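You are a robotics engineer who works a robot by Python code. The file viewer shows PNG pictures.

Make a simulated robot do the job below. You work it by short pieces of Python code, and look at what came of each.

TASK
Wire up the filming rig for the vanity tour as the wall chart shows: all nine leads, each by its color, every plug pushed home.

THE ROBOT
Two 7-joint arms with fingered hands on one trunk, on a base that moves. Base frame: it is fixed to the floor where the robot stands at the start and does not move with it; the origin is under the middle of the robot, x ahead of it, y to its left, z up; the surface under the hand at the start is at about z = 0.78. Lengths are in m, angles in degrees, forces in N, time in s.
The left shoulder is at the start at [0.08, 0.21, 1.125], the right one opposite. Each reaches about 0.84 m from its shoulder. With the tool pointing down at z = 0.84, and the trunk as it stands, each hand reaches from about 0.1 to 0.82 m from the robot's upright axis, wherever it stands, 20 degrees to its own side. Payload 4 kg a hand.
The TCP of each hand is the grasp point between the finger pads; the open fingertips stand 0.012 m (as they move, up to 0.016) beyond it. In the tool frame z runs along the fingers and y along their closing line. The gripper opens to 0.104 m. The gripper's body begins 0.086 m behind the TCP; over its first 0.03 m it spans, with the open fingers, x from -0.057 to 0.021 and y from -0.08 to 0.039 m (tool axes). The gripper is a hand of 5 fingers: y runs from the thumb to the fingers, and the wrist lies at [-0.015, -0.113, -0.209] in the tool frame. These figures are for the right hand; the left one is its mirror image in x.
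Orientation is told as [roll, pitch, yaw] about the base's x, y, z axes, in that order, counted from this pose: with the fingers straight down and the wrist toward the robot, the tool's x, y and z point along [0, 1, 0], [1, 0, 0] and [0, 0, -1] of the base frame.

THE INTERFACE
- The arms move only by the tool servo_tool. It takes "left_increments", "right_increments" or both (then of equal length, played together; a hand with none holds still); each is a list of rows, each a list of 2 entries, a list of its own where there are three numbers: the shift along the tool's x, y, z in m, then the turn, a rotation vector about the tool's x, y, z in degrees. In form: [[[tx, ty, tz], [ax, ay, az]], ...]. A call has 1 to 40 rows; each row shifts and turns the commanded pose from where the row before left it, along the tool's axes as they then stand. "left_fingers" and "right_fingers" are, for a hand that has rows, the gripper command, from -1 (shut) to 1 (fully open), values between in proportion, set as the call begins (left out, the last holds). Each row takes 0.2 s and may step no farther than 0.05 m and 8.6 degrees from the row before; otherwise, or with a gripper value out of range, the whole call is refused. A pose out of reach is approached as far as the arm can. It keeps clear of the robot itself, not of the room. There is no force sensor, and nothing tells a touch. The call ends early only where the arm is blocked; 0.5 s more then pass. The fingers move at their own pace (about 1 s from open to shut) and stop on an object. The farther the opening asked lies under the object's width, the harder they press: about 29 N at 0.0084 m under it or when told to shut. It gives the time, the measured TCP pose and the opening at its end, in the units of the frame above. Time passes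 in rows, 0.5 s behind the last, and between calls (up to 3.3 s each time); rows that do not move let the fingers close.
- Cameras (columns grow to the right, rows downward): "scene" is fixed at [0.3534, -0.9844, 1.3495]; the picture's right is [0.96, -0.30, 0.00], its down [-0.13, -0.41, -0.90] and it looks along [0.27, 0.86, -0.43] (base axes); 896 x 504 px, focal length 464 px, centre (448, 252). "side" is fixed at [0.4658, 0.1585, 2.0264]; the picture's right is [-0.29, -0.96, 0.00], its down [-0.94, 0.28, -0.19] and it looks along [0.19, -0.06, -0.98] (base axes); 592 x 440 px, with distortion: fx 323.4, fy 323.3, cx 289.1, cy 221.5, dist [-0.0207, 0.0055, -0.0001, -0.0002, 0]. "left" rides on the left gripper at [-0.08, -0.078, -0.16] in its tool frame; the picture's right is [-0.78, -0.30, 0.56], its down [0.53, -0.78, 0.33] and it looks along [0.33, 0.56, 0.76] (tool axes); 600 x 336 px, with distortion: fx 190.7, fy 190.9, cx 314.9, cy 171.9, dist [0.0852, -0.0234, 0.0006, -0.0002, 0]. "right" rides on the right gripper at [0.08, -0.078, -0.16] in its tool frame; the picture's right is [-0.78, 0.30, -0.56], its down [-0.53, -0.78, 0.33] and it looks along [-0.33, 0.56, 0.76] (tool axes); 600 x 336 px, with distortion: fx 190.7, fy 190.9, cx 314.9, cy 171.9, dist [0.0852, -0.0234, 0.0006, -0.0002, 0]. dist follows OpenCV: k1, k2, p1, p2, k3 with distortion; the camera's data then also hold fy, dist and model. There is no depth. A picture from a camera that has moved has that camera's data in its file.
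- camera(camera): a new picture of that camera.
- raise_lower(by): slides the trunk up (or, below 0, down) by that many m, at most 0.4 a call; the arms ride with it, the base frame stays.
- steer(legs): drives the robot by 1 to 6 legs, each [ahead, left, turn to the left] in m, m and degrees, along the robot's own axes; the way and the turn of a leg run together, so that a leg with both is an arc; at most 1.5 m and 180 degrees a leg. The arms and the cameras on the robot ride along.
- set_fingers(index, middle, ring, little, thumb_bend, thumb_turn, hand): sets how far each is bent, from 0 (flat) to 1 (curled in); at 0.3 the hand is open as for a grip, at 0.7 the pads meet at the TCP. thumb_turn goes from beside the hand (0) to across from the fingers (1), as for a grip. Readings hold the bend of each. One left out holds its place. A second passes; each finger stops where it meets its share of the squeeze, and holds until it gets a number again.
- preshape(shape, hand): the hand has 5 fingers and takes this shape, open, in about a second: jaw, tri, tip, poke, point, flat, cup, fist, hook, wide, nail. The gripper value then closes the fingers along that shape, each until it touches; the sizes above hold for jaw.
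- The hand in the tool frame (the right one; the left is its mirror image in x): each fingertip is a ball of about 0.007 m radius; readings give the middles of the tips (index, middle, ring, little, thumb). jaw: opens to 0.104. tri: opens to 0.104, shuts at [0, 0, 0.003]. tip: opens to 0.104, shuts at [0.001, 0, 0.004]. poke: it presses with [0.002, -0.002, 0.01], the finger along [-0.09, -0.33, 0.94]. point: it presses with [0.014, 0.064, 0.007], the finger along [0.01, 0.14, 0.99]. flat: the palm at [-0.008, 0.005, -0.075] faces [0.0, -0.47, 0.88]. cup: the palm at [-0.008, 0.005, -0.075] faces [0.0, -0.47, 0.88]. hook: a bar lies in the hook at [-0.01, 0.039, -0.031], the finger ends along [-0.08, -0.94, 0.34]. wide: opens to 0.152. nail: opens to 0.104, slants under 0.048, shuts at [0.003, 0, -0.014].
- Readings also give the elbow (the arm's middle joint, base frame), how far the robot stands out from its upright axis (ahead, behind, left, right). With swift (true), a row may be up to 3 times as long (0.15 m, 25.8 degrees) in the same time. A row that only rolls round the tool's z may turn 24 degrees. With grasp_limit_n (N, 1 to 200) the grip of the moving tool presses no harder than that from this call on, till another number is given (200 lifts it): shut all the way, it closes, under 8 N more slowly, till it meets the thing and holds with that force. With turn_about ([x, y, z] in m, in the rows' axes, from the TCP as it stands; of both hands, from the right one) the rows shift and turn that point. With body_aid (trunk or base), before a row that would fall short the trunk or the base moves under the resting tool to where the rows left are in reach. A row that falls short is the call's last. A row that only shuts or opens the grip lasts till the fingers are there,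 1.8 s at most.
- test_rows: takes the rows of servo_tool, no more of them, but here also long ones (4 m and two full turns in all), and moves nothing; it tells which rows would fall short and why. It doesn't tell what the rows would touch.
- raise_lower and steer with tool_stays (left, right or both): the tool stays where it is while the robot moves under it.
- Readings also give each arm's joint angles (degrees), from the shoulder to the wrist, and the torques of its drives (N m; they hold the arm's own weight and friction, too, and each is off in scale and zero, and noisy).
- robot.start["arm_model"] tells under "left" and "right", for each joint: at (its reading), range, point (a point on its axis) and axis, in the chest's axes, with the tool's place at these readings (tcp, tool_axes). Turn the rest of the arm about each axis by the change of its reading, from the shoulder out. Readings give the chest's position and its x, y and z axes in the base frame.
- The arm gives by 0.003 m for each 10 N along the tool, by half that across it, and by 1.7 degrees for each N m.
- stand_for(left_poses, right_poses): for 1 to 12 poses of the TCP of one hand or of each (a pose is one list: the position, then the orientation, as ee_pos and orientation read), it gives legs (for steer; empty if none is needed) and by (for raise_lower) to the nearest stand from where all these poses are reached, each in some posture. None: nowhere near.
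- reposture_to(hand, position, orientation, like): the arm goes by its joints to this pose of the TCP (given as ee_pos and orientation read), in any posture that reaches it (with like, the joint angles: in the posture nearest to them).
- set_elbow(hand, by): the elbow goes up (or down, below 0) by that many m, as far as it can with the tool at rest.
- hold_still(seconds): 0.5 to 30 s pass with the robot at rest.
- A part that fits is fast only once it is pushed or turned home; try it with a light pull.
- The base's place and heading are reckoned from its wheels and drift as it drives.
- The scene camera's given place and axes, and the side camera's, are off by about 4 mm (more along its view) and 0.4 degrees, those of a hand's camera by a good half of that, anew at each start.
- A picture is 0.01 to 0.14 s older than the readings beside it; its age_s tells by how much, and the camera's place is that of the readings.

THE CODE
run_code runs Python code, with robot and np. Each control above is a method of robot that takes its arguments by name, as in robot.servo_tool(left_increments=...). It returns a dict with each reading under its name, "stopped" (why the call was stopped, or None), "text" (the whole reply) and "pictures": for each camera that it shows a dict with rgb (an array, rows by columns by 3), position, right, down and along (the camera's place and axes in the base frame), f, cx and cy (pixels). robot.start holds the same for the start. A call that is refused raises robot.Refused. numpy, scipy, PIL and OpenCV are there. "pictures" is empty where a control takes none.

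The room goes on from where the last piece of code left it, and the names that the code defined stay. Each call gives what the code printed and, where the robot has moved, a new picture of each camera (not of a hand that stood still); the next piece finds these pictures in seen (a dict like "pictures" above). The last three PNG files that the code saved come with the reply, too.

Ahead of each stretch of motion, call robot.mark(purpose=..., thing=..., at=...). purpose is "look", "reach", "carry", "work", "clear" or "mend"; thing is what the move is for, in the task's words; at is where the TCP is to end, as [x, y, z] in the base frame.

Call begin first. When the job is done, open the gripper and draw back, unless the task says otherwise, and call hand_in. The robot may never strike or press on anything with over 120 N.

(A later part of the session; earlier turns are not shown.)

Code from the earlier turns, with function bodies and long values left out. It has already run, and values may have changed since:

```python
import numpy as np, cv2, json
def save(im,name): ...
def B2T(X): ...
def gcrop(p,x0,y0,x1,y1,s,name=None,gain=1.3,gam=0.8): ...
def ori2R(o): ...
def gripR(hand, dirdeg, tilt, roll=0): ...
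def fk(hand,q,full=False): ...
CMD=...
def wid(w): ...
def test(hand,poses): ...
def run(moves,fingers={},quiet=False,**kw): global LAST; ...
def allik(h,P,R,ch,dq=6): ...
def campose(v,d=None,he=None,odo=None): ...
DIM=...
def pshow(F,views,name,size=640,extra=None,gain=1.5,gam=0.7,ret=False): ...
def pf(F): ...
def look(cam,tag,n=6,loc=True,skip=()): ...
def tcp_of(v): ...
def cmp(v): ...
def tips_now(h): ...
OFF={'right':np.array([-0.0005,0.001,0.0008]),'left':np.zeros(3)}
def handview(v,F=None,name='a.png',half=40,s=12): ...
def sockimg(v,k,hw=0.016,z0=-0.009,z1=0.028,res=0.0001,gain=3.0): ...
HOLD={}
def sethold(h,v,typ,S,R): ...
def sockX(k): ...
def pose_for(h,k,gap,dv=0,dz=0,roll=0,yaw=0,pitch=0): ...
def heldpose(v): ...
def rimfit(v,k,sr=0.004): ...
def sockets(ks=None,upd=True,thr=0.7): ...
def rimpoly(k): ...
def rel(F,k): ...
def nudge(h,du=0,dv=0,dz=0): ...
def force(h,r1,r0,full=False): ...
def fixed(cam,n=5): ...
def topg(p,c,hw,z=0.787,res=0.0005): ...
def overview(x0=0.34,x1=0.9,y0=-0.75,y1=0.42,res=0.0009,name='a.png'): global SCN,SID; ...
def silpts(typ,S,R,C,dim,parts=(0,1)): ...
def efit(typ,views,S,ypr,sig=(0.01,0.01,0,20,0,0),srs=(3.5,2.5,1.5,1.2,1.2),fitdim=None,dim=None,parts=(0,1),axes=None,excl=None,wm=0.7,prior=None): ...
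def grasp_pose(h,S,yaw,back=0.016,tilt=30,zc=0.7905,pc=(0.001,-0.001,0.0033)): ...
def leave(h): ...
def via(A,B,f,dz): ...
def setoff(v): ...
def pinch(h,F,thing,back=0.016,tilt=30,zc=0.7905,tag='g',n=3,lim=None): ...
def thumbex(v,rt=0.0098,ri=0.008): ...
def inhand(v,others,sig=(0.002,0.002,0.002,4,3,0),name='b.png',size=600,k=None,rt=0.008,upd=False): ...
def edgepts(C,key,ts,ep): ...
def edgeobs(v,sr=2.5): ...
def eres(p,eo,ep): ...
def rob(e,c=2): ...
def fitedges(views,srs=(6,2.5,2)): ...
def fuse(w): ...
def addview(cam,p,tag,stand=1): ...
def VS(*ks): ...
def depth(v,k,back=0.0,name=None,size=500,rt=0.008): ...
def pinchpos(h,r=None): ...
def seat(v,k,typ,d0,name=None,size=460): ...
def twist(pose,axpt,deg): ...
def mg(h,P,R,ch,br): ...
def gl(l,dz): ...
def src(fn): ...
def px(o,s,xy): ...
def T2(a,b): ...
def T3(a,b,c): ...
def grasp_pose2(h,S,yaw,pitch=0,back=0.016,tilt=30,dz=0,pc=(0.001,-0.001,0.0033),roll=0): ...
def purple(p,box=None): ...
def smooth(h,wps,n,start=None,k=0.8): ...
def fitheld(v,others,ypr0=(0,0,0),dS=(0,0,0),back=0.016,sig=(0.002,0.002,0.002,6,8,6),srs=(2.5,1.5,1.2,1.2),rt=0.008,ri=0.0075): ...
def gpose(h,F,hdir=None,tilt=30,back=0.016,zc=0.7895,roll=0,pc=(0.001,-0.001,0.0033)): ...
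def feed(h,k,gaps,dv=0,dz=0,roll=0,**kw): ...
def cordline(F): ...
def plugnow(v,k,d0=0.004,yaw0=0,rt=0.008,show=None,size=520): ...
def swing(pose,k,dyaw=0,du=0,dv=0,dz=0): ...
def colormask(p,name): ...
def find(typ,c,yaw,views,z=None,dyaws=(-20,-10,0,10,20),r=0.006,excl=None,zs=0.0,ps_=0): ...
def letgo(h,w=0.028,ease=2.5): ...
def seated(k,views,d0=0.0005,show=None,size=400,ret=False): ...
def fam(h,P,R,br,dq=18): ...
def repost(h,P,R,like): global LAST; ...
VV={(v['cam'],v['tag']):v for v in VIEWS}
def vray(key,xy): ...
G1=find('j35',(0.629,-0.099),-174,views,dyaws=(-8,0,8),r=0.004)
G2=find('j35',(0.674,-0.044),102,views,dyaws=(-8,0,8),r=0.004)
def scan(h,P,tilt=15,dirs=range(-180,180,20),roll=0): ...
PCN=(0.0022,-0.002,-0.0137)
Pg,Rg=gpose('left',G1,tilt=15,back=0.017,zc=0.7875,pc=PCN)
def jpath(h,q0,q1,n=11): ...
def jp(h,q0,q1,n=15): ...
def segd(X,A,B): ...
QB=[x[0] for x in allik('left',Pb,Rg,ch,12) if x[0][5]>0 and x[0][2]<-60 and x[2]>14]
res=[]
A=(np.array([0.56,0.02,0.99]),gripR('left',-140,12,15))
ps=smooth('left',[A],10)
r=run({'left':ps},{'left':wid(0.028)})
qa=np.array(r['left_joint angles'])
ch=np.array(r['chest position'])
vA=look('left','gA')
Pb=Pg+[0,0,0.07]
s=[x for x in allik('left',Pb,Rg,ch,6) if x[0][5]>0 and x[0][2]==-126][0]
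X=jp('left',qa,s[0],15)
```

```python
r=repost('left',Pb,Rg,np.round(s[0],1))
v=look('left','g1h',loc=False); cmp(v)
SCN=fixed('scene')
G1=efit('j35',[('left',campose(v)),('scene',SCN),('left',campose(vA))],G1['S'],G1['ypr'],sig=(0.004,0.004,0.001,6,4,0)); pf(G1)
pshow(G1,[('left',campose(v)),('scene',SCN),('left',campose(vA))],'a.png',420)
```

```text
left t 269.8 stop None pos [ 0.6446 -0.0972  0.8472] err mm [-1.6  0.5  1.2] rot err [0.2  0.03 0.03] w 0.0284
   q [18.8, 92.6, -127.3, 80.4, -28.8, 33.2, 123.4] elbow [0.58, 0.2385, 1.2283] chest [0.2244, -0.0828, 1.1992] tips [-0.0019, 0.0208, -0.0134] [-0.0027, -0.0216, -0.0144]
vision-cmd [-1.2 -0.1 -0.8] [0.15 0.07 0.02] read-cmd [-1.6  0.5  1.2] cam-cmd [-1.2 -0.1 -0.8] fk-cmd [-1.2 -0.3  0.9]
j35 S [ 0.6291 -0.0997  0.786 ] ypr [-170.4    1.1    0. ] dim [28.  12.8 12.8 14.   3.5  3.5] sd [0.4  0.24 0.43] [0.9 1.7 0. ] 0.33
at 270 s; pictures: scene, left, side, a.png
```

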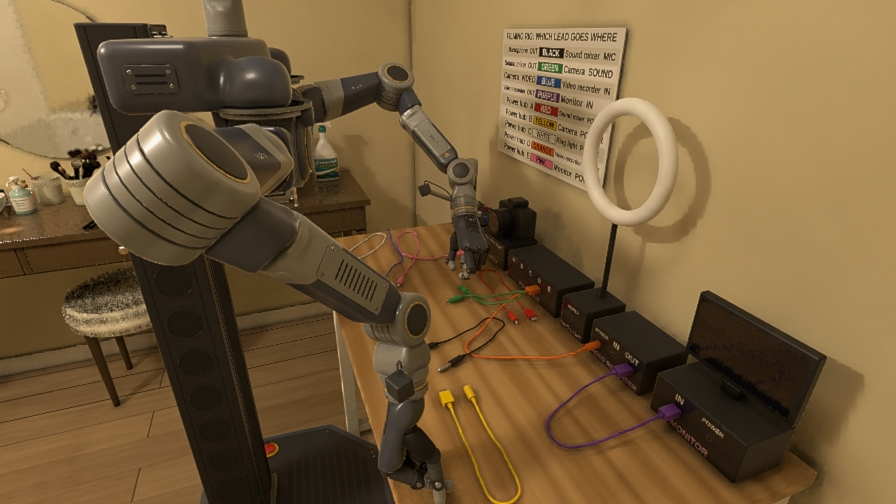

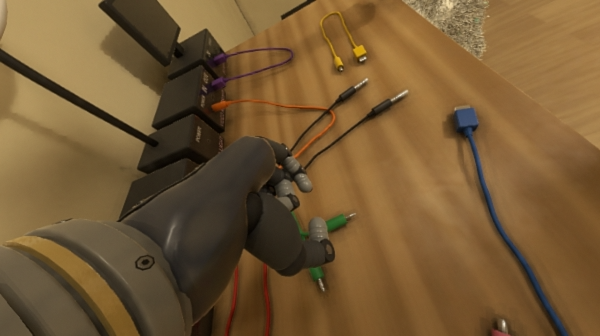

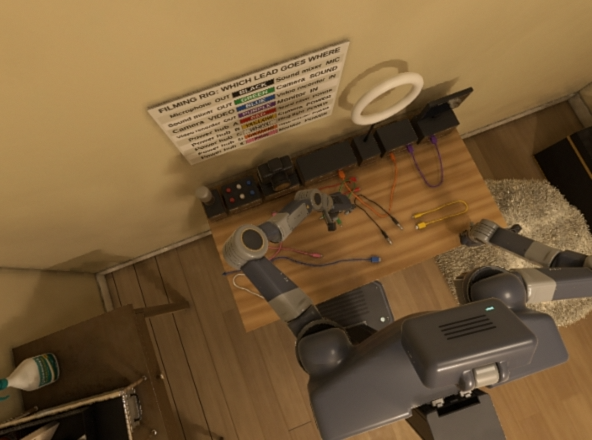

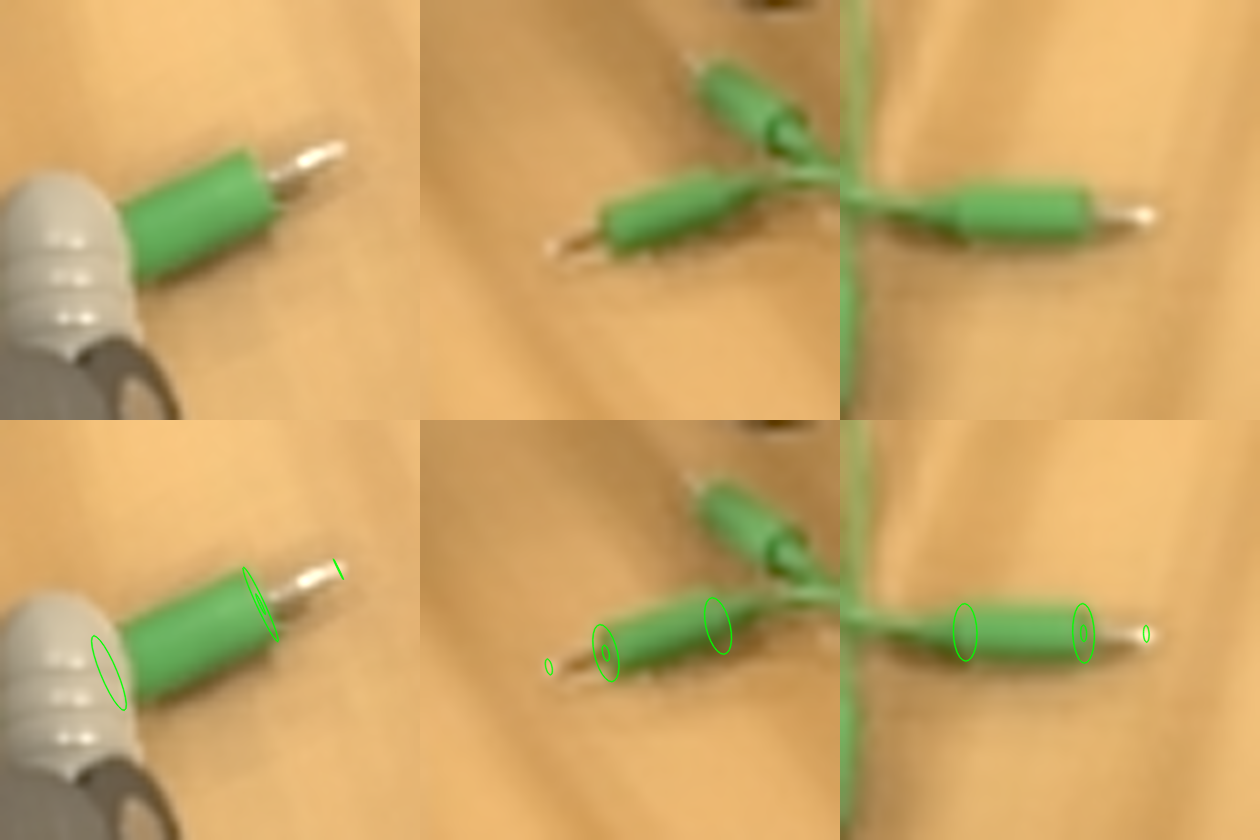

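```python
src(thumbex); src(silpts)
vg1h=v; vs=[('left',campose(v)),('scene',SCN),('lA',campose(vA))]
F=efit('j35',vs,G1['S'],G1['ypr'],sig=(0.004,0.004,0.002,6,4,0),fitdim=[0.003,0.002,0,0.002,0,0],excl={'left':thumbex(v,0.008)}); pf(F)
F2=efit('j35',vs,G2['S'],G2['ypr'],sig=(0.004,0.004,0.002,6,4,0),fitdim=[0.003,0.002,0,0.002,0,0],excl={'left':thumbex(v,0.008)}); pf(F2)
K1=find('j63',(0.52,-0.257),-163,vs,dyaws=(-6,0,6),r=0.004); K2=find('j63',(0.562,-0.312),-155,vs,dyaws=(-6,0,6),r=0.004)
out=[]
for K in (K1,K2):
    Kf=efit('j63',vs,K['S'],K['ypr'],sig=(0.004,0.004,0.002,6,4,0),fitdim=[0.005,0.002,0,0.005,0.001,0]); pf(Kf); out.append(pshow(Kf,vs,None,260,ret=True))
save(np.hstack(out),'a.png')
```

```text
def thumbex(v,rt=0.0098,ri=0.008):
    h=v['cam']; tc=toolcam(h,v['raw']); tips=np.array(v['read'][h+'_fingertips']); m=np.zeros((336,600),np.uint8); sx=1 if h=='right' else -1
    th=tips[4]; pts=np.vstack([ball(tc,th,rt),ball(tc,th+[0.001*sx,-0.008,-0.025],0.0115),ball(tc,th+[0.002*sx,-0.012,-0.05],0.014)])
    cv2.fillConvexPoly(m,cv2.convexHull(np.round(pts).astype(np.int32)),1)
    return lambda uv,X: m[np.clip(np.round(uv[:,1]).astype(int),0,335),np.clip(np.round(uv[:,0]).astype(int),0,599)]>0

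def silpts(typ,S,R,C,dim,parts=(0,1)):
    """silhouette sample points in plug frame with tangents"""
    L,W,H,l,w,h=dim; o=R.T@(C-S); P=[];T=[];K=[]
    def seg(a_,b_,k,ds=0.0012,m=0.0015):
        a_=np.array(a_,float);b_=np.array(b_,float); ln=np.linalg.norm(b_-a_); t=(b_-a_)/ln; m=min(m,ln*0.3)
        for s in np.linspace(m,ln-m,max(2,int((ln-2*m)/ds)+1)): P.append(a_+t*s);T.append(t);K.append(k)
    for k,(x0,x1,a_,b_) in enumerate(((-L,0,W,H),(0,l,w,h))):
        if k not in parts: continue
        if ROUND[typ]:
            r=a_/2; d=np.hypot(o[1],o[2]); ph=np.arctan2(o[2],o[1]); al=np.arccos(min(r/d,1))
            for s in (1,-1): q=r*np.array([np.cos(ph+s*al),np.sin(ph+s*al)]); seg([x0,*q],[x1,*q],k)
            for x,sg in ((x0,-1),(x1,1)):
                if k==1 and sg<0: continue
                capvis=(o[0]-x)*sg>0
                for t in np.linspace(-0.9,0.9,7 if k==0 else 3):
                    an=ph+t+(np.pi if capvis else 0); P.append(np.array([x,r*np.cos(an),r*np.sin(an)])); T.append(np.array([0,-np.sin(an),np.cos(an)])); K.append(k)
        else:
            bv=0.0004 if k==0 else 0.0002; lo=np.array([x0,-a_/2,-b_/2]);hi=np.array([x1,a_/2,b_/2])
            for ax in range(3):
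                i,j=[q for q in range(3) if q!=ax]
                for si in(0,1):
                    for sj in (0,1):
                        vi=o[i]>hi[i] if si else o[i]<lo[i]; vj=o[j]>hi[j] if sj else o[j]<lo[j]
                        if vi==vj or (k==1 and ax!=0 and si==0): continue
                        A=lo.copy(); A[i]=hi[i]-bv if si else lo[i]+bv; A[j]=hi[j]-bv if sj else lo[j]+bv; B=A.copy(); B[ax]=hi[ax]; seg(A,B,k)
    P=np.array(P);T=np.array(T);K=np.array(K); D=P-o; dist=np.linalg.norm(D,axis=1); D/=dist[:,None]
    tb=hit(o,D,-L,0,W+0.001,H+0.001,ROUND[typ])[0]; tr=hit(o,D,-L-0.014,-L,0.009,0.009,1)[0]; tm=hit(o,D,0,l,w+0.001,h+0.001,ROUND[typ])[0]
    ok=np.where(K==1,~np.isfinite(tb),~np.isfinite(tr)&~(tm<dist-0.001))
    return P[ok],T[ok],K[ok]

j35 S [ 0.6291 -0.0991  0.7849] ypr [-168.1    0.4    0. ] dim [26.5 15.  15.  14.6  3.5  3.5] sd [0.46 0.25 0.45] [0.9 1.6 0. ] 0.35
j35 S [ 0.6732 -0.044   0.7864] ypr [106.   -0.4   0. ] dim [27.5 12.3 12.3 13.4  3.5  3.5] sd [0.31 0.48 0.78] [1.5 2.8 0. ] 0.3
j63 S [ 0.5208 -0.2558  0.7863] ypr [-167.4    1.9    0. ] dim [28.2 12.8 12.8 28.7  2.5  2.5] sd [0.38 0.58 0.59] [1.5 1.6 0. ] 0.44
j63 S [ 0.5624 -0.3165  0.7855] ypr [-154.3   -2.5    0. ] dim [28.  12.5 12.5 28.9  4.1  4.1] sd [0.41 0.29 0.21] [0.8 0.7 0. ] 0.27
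at 270 s; pictures: a.png
```

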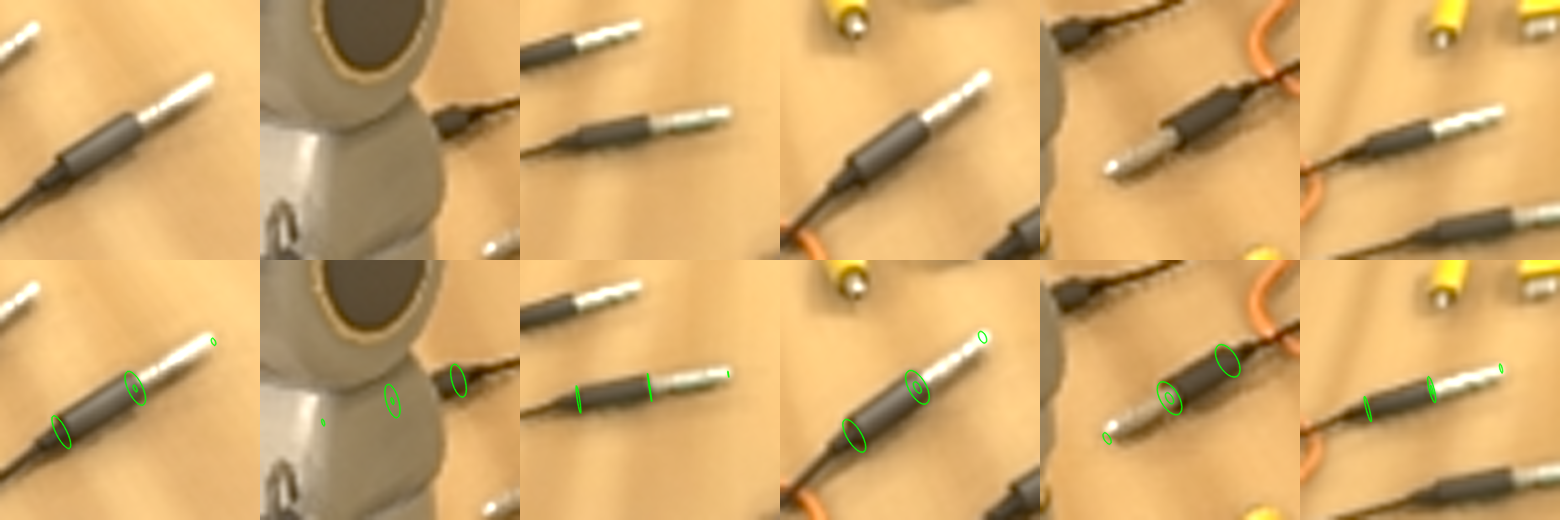

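```python
DIM['j35']=[0.028,0.0118,0.0118,0.014,0.0035,0.0035]; DIM['j63']=[0.028,0.0118,0.0118,0.030,0.00635,0.00635]; DIM['dc']=[0.028,0.0118,0.0118,0.009,0.0055,0.0055]
G1=efit('j35',vs,G1['S'],[-170.4,0,0],sig=(0.004,0.004,0.001,6,0,0),excl={'left':thumbex(v,0.008)}); pf(G1)
OFF['left']=np.array([-0.0006,-0.0002,-0.0016])
Pg,Rg=gpose('left',G1,tilt=15,back=0.016,zc=0.7875,pc=PCN); print(Pg)
robot.mark(purpose='reach',thing='green lead, first plug',at=Pg.tolist())
r=run({'left':smooth('left',[(Pg,Rg)],4)},{'left':wid(0.026)})
v=look('left','g1d',loc=False); cmp(v)
F=efit('j35',[('left',campose(v))],G1['S'],G1['ypr'],sig=(0.004,0.004,0,6,0,0),excl={'left':thumbex(v,0.008)}); pf(F)
handview(v,F,'a.png',45,7)
P,R=tcp_of(v); tips=np.array(v['read']['left_fingertips'])@R.T+P; print('tips in plug frame',np.round((tips[[0,4]]-F['S'])@F['R']*1e3,1))
```

```text
j35 S [ 0.6291 -0.1003  0.7858] ypr [-168.5    0.     0. ] dim [28.  11.8 11.8 14.   3.5  3.5] sd [0.38 0.21 0.32] [0.8 0.  0. ] 0.33
[ 0.6444 -0.0991  0.7753]
left t 271.1 stop None pos [ 0.6437 -0.1015  0.7752] err mm [-0.7 -2.4 -0.1] rot err [ 0.02 -0.1  -0.06] w 0.0263
   q [16.9, 81.9, -129.9, 73.3, -30.2, 28.8, 118.9] elbow [0.5853, 0.2304, 1.1701] chest [0.2244, -0.0827, 1.1992] tips [-0.0022, 0.0195, -0.0149] [-0.0022, -0.0212, -0.0155]
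vision-cmd [-1.  -2.2 -0.5] [ 0.01 -0.12 -0.08] read-cmd [-0.7 -2.4 -0.1] cam-cmd [-1.  -2.2 -0.5] fk-cmd [-0.9 -1.   0.4]
j35 S [ 0.6295 -0.1012  0.7858] ypr [-171.4    0.     0. ] dim [28.  11.8 11.8 14.   3.5  3.5] sd [0.29 0.21 0.  ] [0.8 0.  0. ] 0.42
tips in plug frame [[-16.4  21.6   4. ]
 [-14.6 -19.    4.6]]
at 271 s; pictures: scene, left, side, a.png
```

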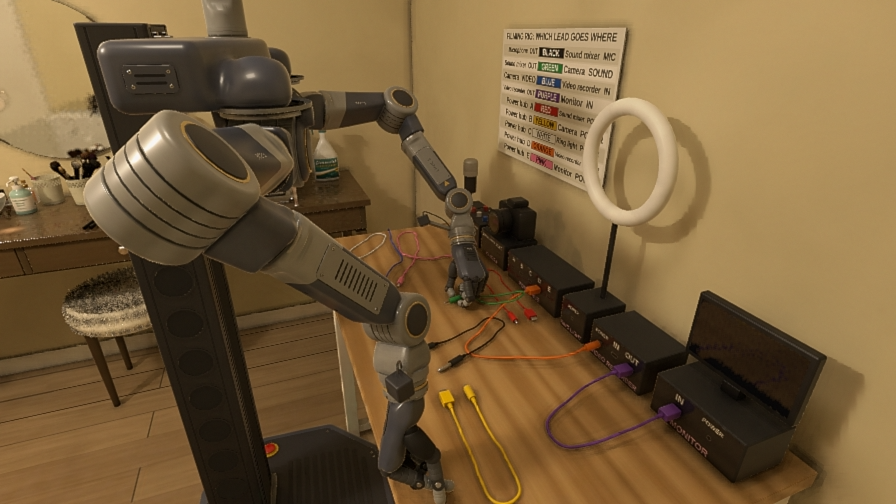

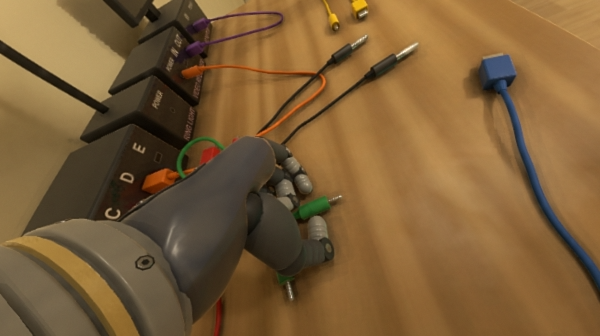

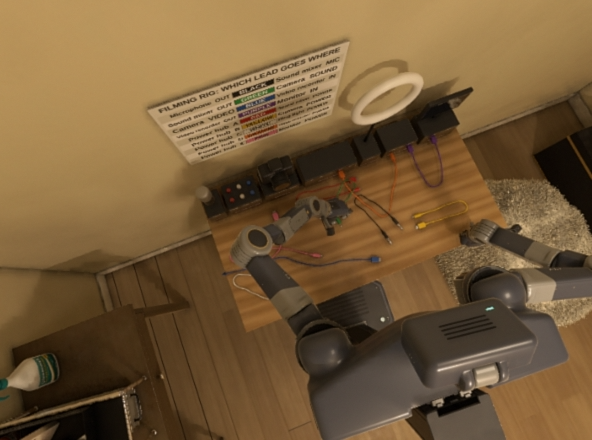

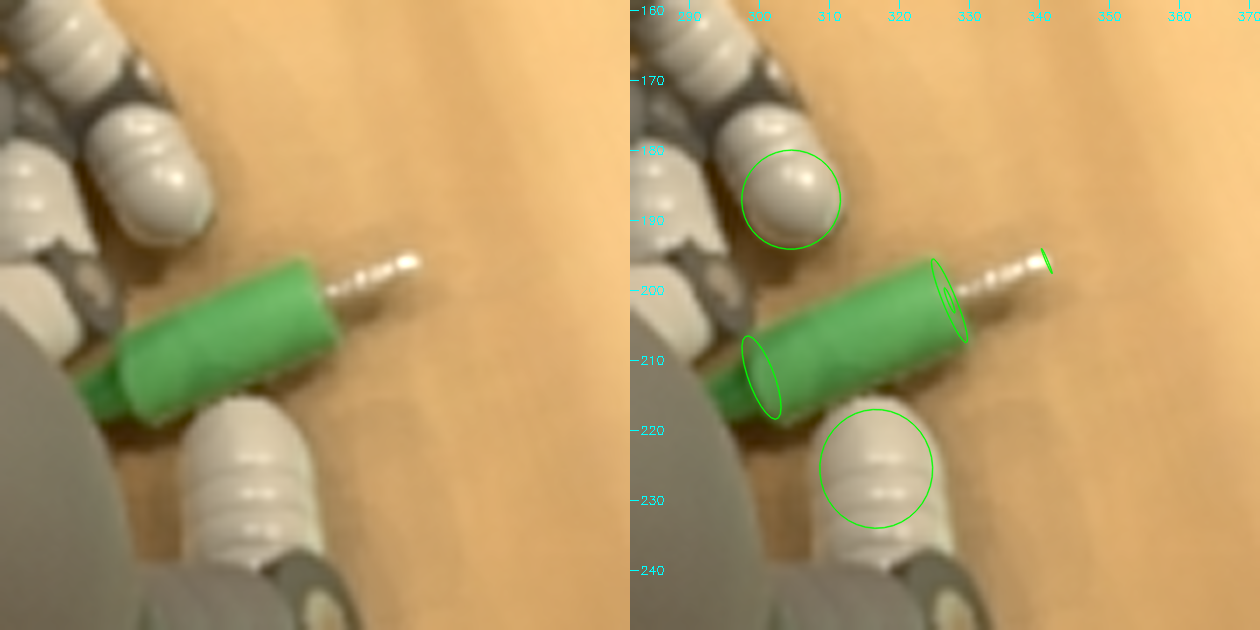

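```python
for t in ['nail0','nail1','nail2','nail3','nail4','rp70']:
    w=VV[('right',t)]; rd=w['read']; P,R=tcp_of(w); tips=np.array(rd['right_fingertips']); W=tips@R.T+P
    print(t,rd['clock'],'w',rd['right_width'],'cmd z %.4f read z %.4f vis z %.4f'%(w['cmd'][0][2],rd['right_ee_pos'][2],P[2]),tips[0],tips[4],'tip z',np.round(W[[0,4],2],4),rd['right_bend'],rd['right_orientation'])
rd=v['read']; print(rd['left_bend'],rd['left_fingertips'],np.round(tips[:,2],4))
force('left',v['read'],vg1h['read'])
SCN=fixed('scene'); gcrop(SCN,420,240,520,320,10,'a.png',1.6,0.7);
```

```text
nail0 48.9 w 0.0912 cmd z 0.8217 read z 0.8214 vis z 0.8219 [0.     0.0584 0.0016] [ 0.0007 -0.0576  0.002 ] tip z [0.8206 0.8199] [0.31, 0.93, 0.95, 0.96, 0.35, 0.98] [15.1, -0.2, -116.1]
nail1 52.4 w 0.03 cmd z 0.8089 read z 0.8096 vis z 0.8092 [ 0.0018  0.02   -0.0136] [ 0.0024 -0.0239 -0.0139] tip z [0.8229 0.8232] [0.71, 0.93, 0.95, 0.96, 0.5, 1.0] [15.0, -0.2, -125.7]
nail2 53.7 w 0.0258 cmd z 0.7729 read z 0.7739 vis z 0.7741 [ 0.0018  0.02   -0.0136] [ 0.002  -0.0208 -0.0148] tip z [0.7878 0.7889] [0.71, 0.93, 0.95, 0.96, 0.5, 1.0] [15.0, -0.3, -125.6]
nail3 55.0 w 0.0086 cmd z 0.7721 read z 0.7730 vis z 0.7729 [ 0.0028  0.01   -0.014 ] [ 0.0033 -0.0129 -0.0155] tip z [0.7872 0.7887] [0.75, 0.95, 0.96, 0.98, 0.5, 1.0] [15.0, -0.3, -125.6]
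nail4 56.5 w 0.0059 cmd z 0.7841 read z 0.7841 vis z 0.7839 [ 0.0037  0.0089 -0.0144] [ 0.0033 -0.0134 -0.0151] tip z [0.7988 0.7993] [0.75, 1.0, 1.0, 1.0, 0.5, 1.0] [15.0, -0.1, -125.8]
rp70 58.8 w 0.0059 cmd z 0.8063 read z 0.8063 vis z 0.8062 [ 0.0037  0.0089 -0.0144] [ 0.0033 -0.0134 -0.0151] tip z [0.8211 0.8215] [0.75, 1.0, 1.0, 1.0, 0.5, 1.0] [14.1, -0.4, -85.4]
[0.71, 0.93, 0.95, 0.96, 0.5, 1.0] [[-0.0022, 0.0195, -0.0149], [0.0095, -0.0043, -0.0467], [0.0257, -0.0074, -0.0547], [0.036, -0.0084, -0.0608], [-0.0022, -0.0212, -0.0155]] [-0.0144 -0.0593 -0.0651 -0.0711 -0.0151]
hand pushes (u,v,z) N [-0.6 -1.2 -2.5] resid [-0.35  1.41 -0.37  0.35 -0.04 -0.08  0.06]
at 271 s; pictures: a.png
```

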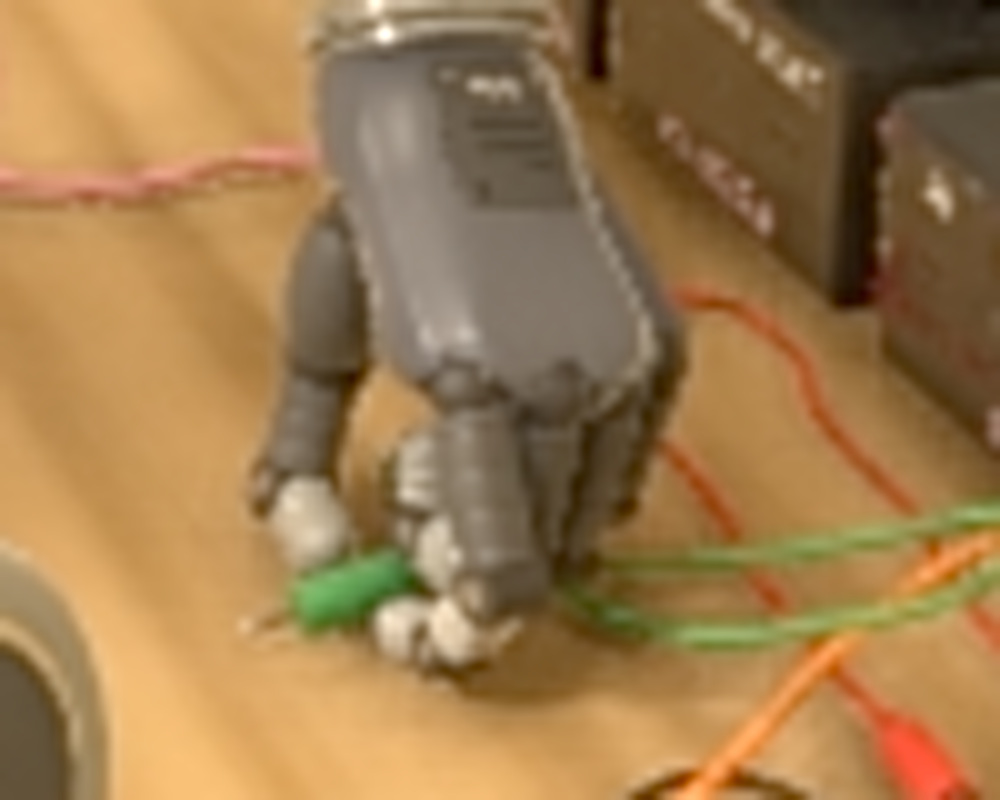

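```python
P,R=CMD['left']; P=P+[0,0,-0.0026]
r=run({'left':[(P,R)]*4},{'left':-1},grasp_limit_n=5)
v=look('left','g1g',loc=False); cmp(v)
F=efit('j35',[('left',campose(v))],F['S'],F['ypr'],sig=(0.004,0.004,0,6,0,0),excl={'left':thumbex(v,0.008)}); pf(F)
handview(v,F,'a.png',45,7)
def tipsin(v,F):
    P,R=tcp_of(v); tips=np.array(v['read'][v['cam']+'_fingertips'])@R.T+P; print('tips in plug frame',np.round((tips[[0,4]]-F['S'])@F['R']*1e3,1).tolist())
tipsin(v,F)
```

```text
left t 272.3 stop None pos [ 0.6437 -0.0996  0.7726] err mm [-0.7 -0.5 -0.1] rot err [ 0.02 -0.1  -0.06] w 0.0097
   q [16.8, 81.5, -130.0, 73.0, -30.2, 28.9, 118.6] elbow [0.5843, 0.2299, 1.167] chest [0.2244, -0.0829, 1.1992] tips [-0.0034, 0.0099, -0.0138] [-0.003, -0.0144, -0.0164]
vision-cmd [-0.8 -0.8 -1.1] [ 0.06 -0.1  -0.02] read-cmd [-0.7 -0.5 -0.1] cam-cmd [-0.8 -0.8 -1.1] fk-cmd [-2.1 -1.   0.3]
j35 S [ 0.6294 -0.1012  0.7858] ypr [-173.9    0.     0. ] dim [28.  11.8 11.8 14.   3.5  3.5] sd [0.34 0.17 0.  ] [0.7 0.  0. ] 0.24
tips in plug frame [[-15.5, 10.1, 0.0], [-14.3, -14.2, 2.5]]
at 272 s; pictures: scene, left, side, a.png
```

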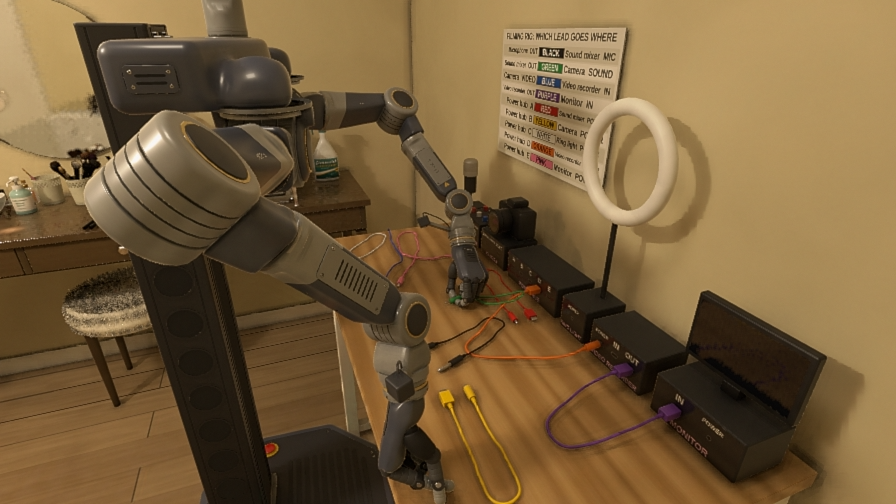

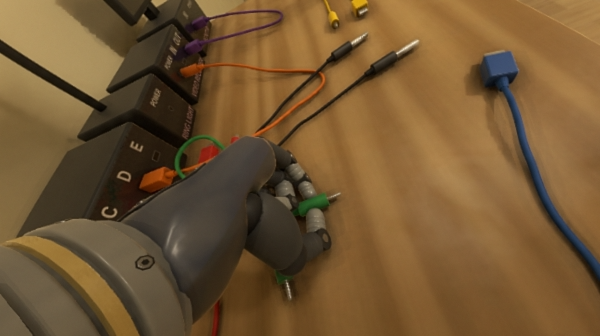

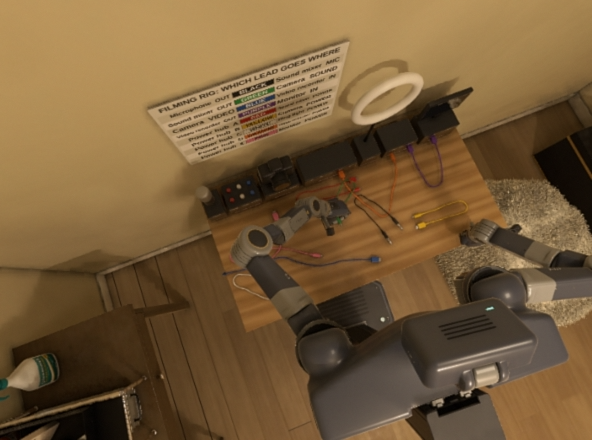

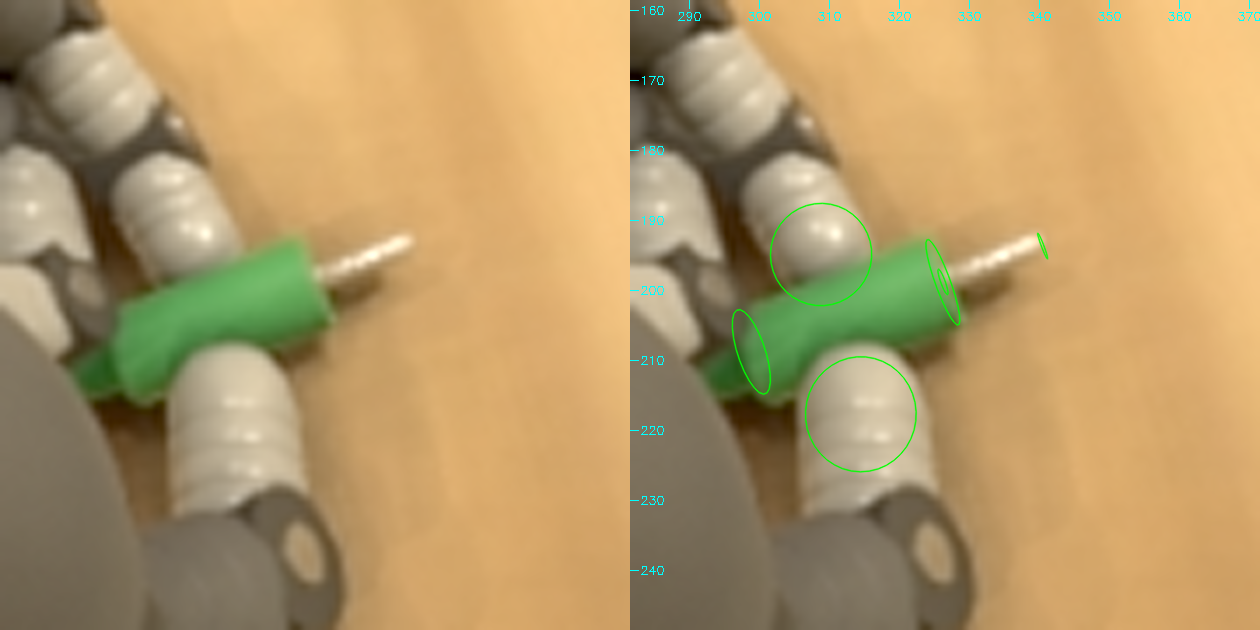

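```python
sethold('left',v,'j35',F['S'],F['R']); print(HOLD['left'])
h='left'; P,R=CMD[h]
E=pose_for(h,'camSND',0.06,dz=0.002)
W=[(P+[0,0,0.04],R),(np.array([0.665,-0.04,0.84]),gripR(h,135,15)),(np.array([0.69,0.05,0.835]),gripR(h,65,15)),E]
lift=[(P+[0,0,z],R) for z in (0.0,0.006,0.015,0.027)]
ps=lift+smooth(h,W,26,start=lift[-1],k=0.45); print(len(ps),E[0]); print(test(h,ps))
```

```text
{'typ': 'j35', 'S': array([-0.0174, -0.0016, -0.01  ]), 'R': array([[-0.9623, -0.0898, -0.2569],
       [-0.0927,  0.9957, -0.0006],
       [ 0.2559,  0.0232, -0.9664]])}
36 [0.7151 0.1138 0.8077]
every row is in reach
left fingertips at the last pose, as now bent (base frame): [[0.713, 0.124, 0.822], [0.694, 0.106, 0.854], [0.678, 0.1, 0.857], [0.666, 0.097, 0.86], [0.716, 0.1, 0.824]]
at 272 s; pictures: scene, side
```

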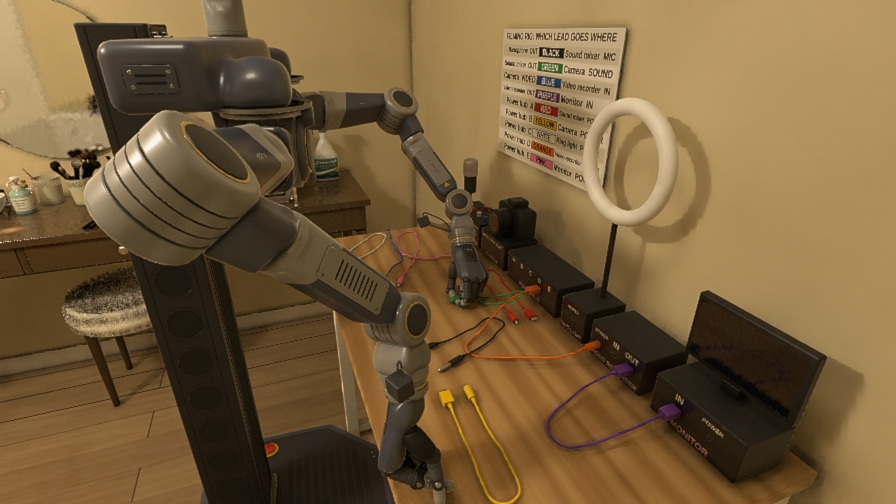

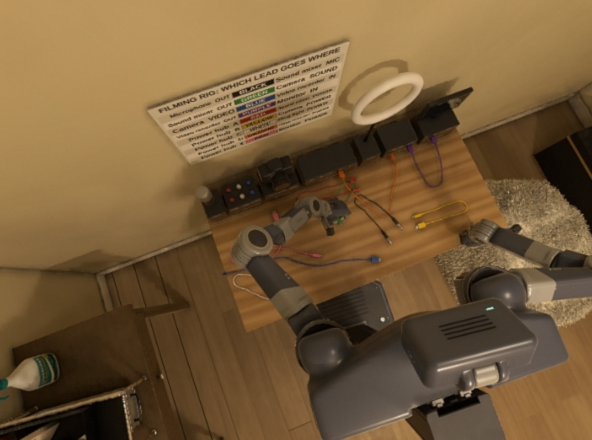

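```python
robot.mark(purpose='carry',thing='green plug to camera SOUND',at=pose_for(h,'camSND',-0.014)[0].tolist())
r=run({h:ps},{h:-1},grasp_limit_n=14)
v=look('left','g1s'); cmp(v); SCN=fixed('scene'); SID=fixed('side')
F,vs=fitheld(v,[('scene',SCN)],back=0.015); pf(F); rel(F,'camSND'); tipsin(v,F)
pshow(F,vs,'a.png',480)
```

```text
left t 280.1 stop None pos [0.7138 0.1148 0.8087] err mm [-1.3  1.   1. ] rot err [0.12 0.11 0.24] w 0.0072
   q [13.8, 87.0, -128.1, 80.4, -106.2, 87.0, -1.2] elbow [0.5909, 0.212, 1.1958] chest [0.2237, -0.0837, 1.1977] tips [-0.0042, 0.0088, -0.0143] [-0.0027, -0.0131, -0.0151]
loc left g1s ['mixPOW', 'camSND', 'camPOW', 'nCam'] rms 0.05 d [-0.3 -1.3 -0.9] [ 0.03  0.03 -0.09] sd [0.26 0.23 0.28]
vision-cmd [-0.5 -0.1 -1. ] [0.18 0.18 0.19] read-cmd [-1.3  1.   1. ] cam-cmd [-0.2  1.  -0.2] fk-cmd [-2.2 -1.5  2.7]
j35 S [0.7291 0.1142 0.8205] ypr [ 7.8 -2.5  0.2] dim [28.  11.8 11.8 14.   3.5  3.5] sd [0.39 0.5  1.03] [1.8 3.3 6. ] 0.35
tip-socket (u,v,z) mm [-59.73   0.58   1.63] yaw,pitch,roll [ 3.4 -2.5  0.2]
tips in plug frame [[-14.3, 10.3, 0.5], [-15.2, -11.7, 0.8]]
at 280 s; pictures: scene, left, side, a.png
```

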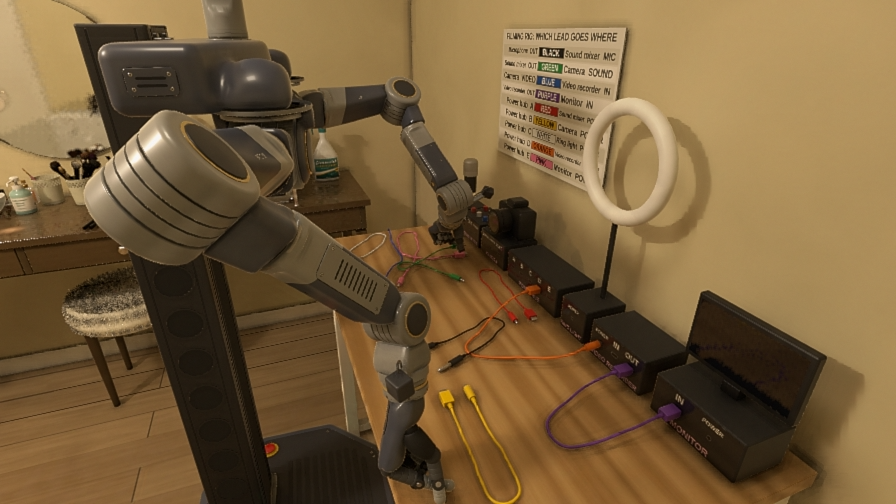

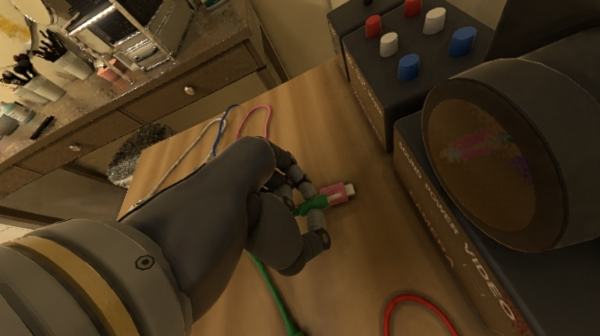

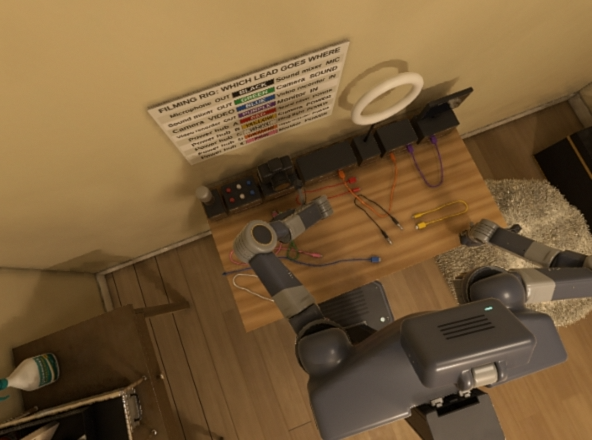

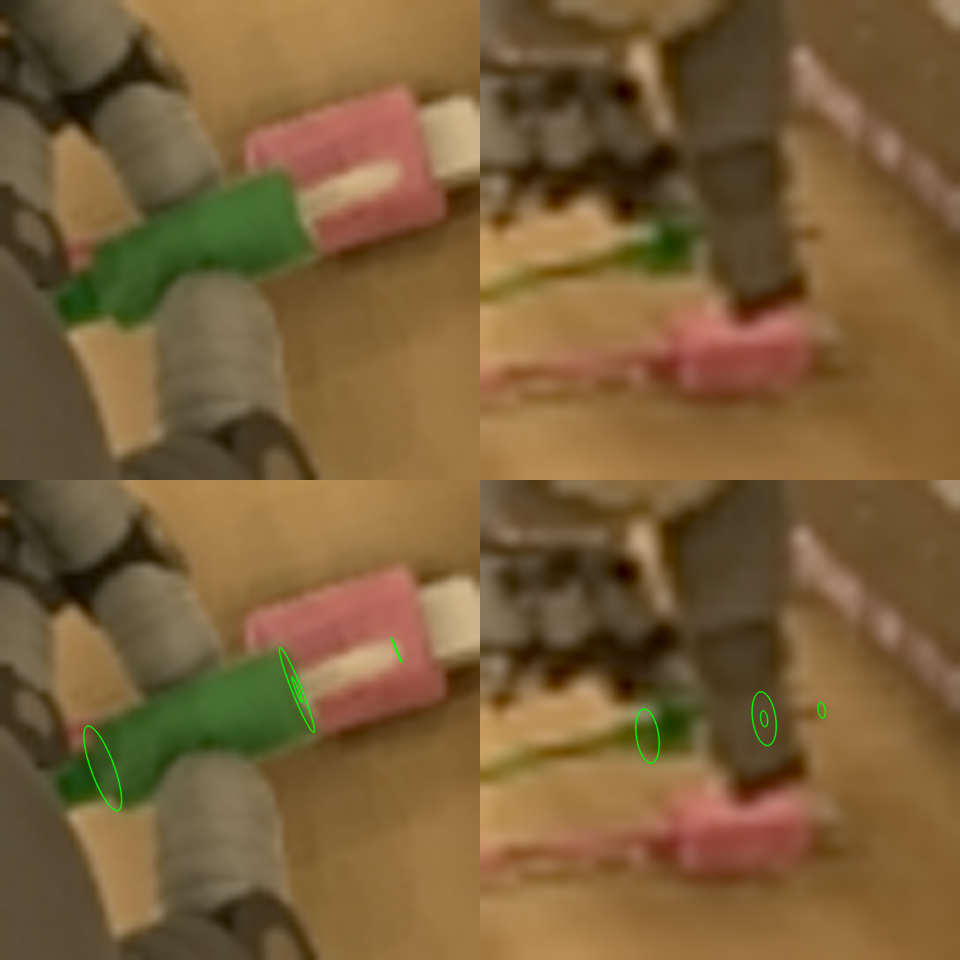

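```python
F,vs=fitheld(v,[('scene',SCN)],back=0.015,sig=(0.002,0.002,0.0007,6,2.5,0)); pf(F); rel(F,'camSND')
sethold(h,v,'j35',F['S'],F['R']); setoff(v); vg1s=v
k='camSND'
r0=feed(h,k,[45,25,10,4,3]); 
v=look(h,'g1n',loc=False); cmp(v)
F,vs=fitheld(v,[],back=0.015,sig=(0.002,0.002,0.0003,6,1,0)); rel(F,k)
r=feed(h,k,[0,-2.5,-4]); force(h,r,r0)
v=look(h,'g1in',loc=False); cmp(v)
F,vs=fitheld(v,[],back=0.015,sig=(0.002,0.002,0.0003,6,1,0)); rel(F,k); tipsin(v,F)
pshow(F,vs,'a.png',480,extra=[rimpoly(k)],gain=2.2)
```

```text
j35 S [0.7289 0.1141 0.8208] ypr [ 6.8 -0.5  0.2] dim [28.  11.8 11.8 14.   3.5  3.5] sd [0.35 0.31 0.59] [1.3 2.  0. ] 0.36
tip-socket (u,v,z) mm [-59.87   0.2    2.4 ] yaw,pitch,roll [ 2.4 -0.5  0.2]
left t 281.5 stop None pos [0.7701 0.1195 0.8051] err mm [-1.8  0.4  0. ] rot err [ 0.04  0.08 -0.02] w 0.0073
   q [11.5, 85.8, -128.3, 68.2, -106.5, 83.2, -12.0] elbow [0.5942, 0.2009, 1.1875] chest [0.2238, -0.0841, 1.1977] tips [-0.0042, 0.0088, -0.0143] [-0.0027, -0.0131, -0.0151]
vision-cmd [-0.3  0.7 -1.1] [0.06 0.12 0.12] read-cmd [-1.8  0.4  0. ] cam-cmd [-0.3  0.7 -1.1] fk-cmd [-2.6 -1.4  1.8]
tip-socket (u,v,z) mm [-2.73  1.74 -0.19] yaw,pitch,roll [ 1.9 -0.1  0.1]
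left t 282.6 stop None pos [0.7777 0.1199 0.8046] err mm [-1.1  0.3 -0.5] rot err [ 0.04  0.08 -0.02] w 0.0069
   q [11.0, 85.5, -128.2, 66.3, -106.3, 82.9, -13.2] elbow [0.5957, 0.2009, 1.1857] chest [0.2233, -0.0841, 1.1977] tips [-0.0039, 0.009, -0.0129] [-0.0024, -0.0141, -0.0148]
hand pushes (u,v,z) N [ 2.6  0.7 -1.1] resid [-0.23 -0.23  0.09 -0.38  0.07  0.02  0.01]
vision-cmd [-0.4  0.1 -1.7] [0.05 0.12 0.06] read-cmd [-1.1  0.3 -0.5] cam-cmd [-0.4  0.1 -1.7] fk-cmd [-3.  -1.7  1.7]
tip-socket (u,v,z) mm [ 5.86  0.18 -0.77] yaw,pitch,roll [ 0.5 -0.1  0.1]
tips in plug frame [[-15.9, 10.6, -0.7], [-16.8, -12.6, 0.7]]
at 283 s; pictures: scene, left, side, a.png
```

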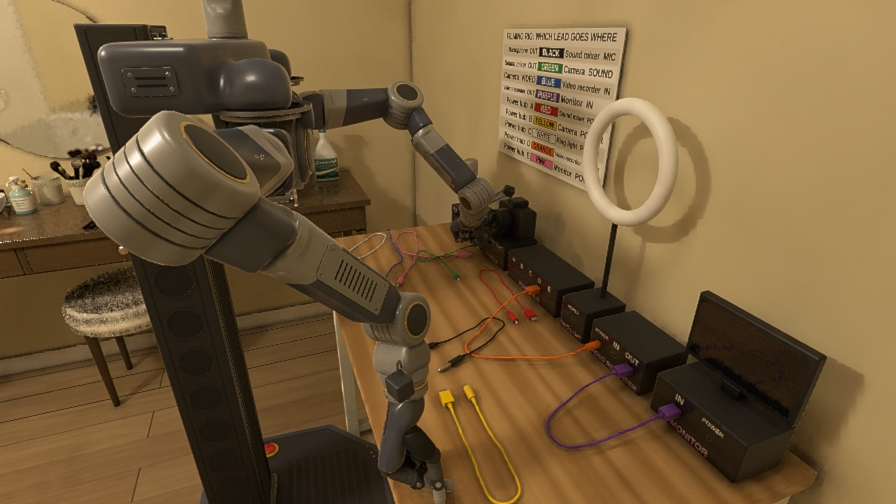

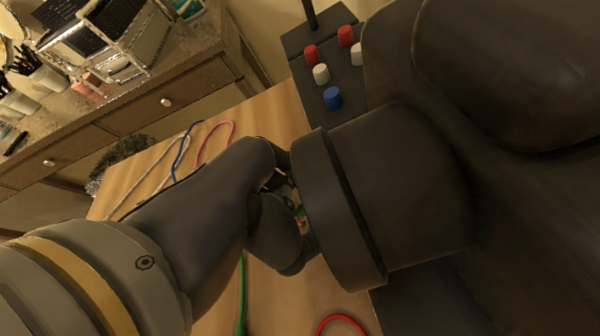

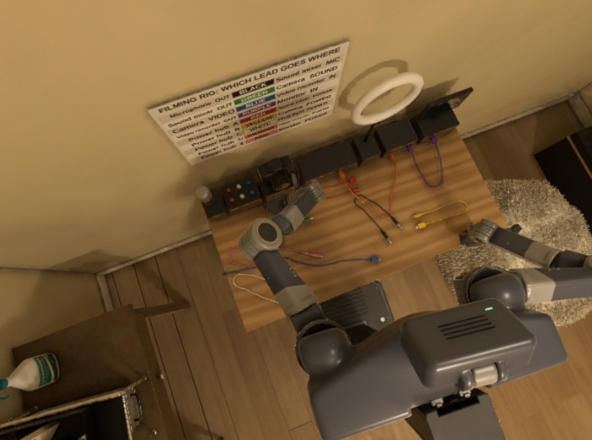

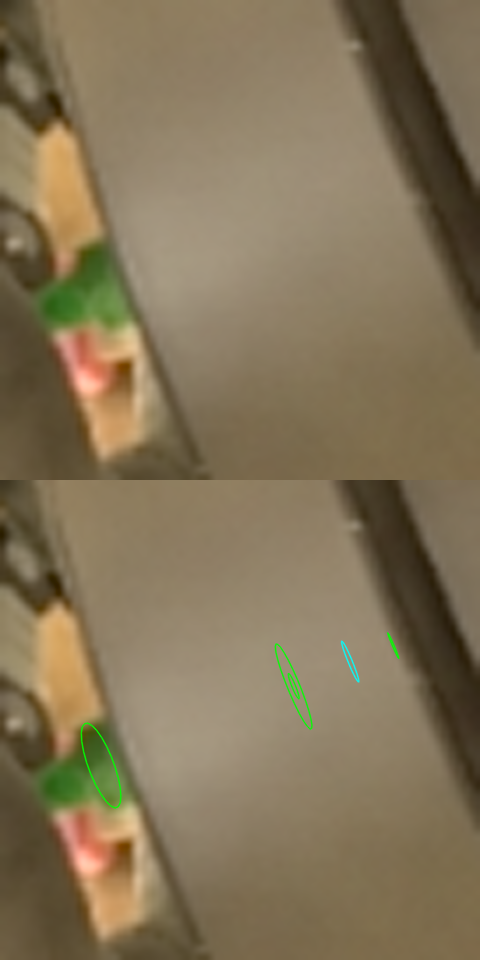

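```python
def tipu(h,r,k):
    """depth of plug tip from the TCP reading, assuming no slip"""
    P=np.array(r[h+'_ee_pos']); R=ori2R(r[h+'_orientation']); H=HOLD[h]; t=P+R@(H['S']+H['R'][:,0]*DIM[H['typ']][3]); print('  tip by reading (u,v,z) mm',np.round(B2T(t-sockX(k))*1e3,1),'w',r[h+'_width'],r[h+'_fingertips'][0],r[h+'_fingertips'][4])
robot.mark(purpose='work',thing='push green plug home in camera SOUND',at=pose_for(h,k,-0.014)[0].tolist())
tipu(h,r0,k); tipu(h,r,k)
r=feed(h,k,[-7,-10,-13,-15],dz=-0.3,quiet=True); force(h,r,r0); tipu(h,r,k)
v=look(h,'g1in2',loc=False); cmp(v)
SCN=fixed('scene',8); gcrop(SCN,440,195,520,265,12,'a.png',2.2,0.7);
```

```text
tip by reading (u,v,z) mm [-4.2  0.6  1. ] w 0.0073 [-0.0042, 0.0088, -0.0143] [-0.0027, -0.0131, -0.0151]
  tip by reading (u,v,z) mm [3.4 0.4 0.5] w 0.0069 [-0.0039, 0.009, -0.0129] [-0.0024, -0.0141, -0.0148]
hand pushes (u,v,z) N [10.4 -0.9 -2.3] resid [-0.38  0.31 -0.18 -0.33  0.01  0.01 -0.1 ]
  tip by reading (u,v,z) mm [11.6 -0.2  0.7] w 0.0068 [-0.0028, 0.0085, -0.0141] [-0.0011, -0.0116, -0.0157]
vision-cmd [-3.7  0.5 -1.2] [0.08 0.15 0.26] read-cmd [-3.9 -0.7  0. ] cam-cmd [-3.7  0.5 -1.2] fk-cmd [-5.3 -0.8  1.2]
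at 284 s; pictures: scene, left, side, a.png
```

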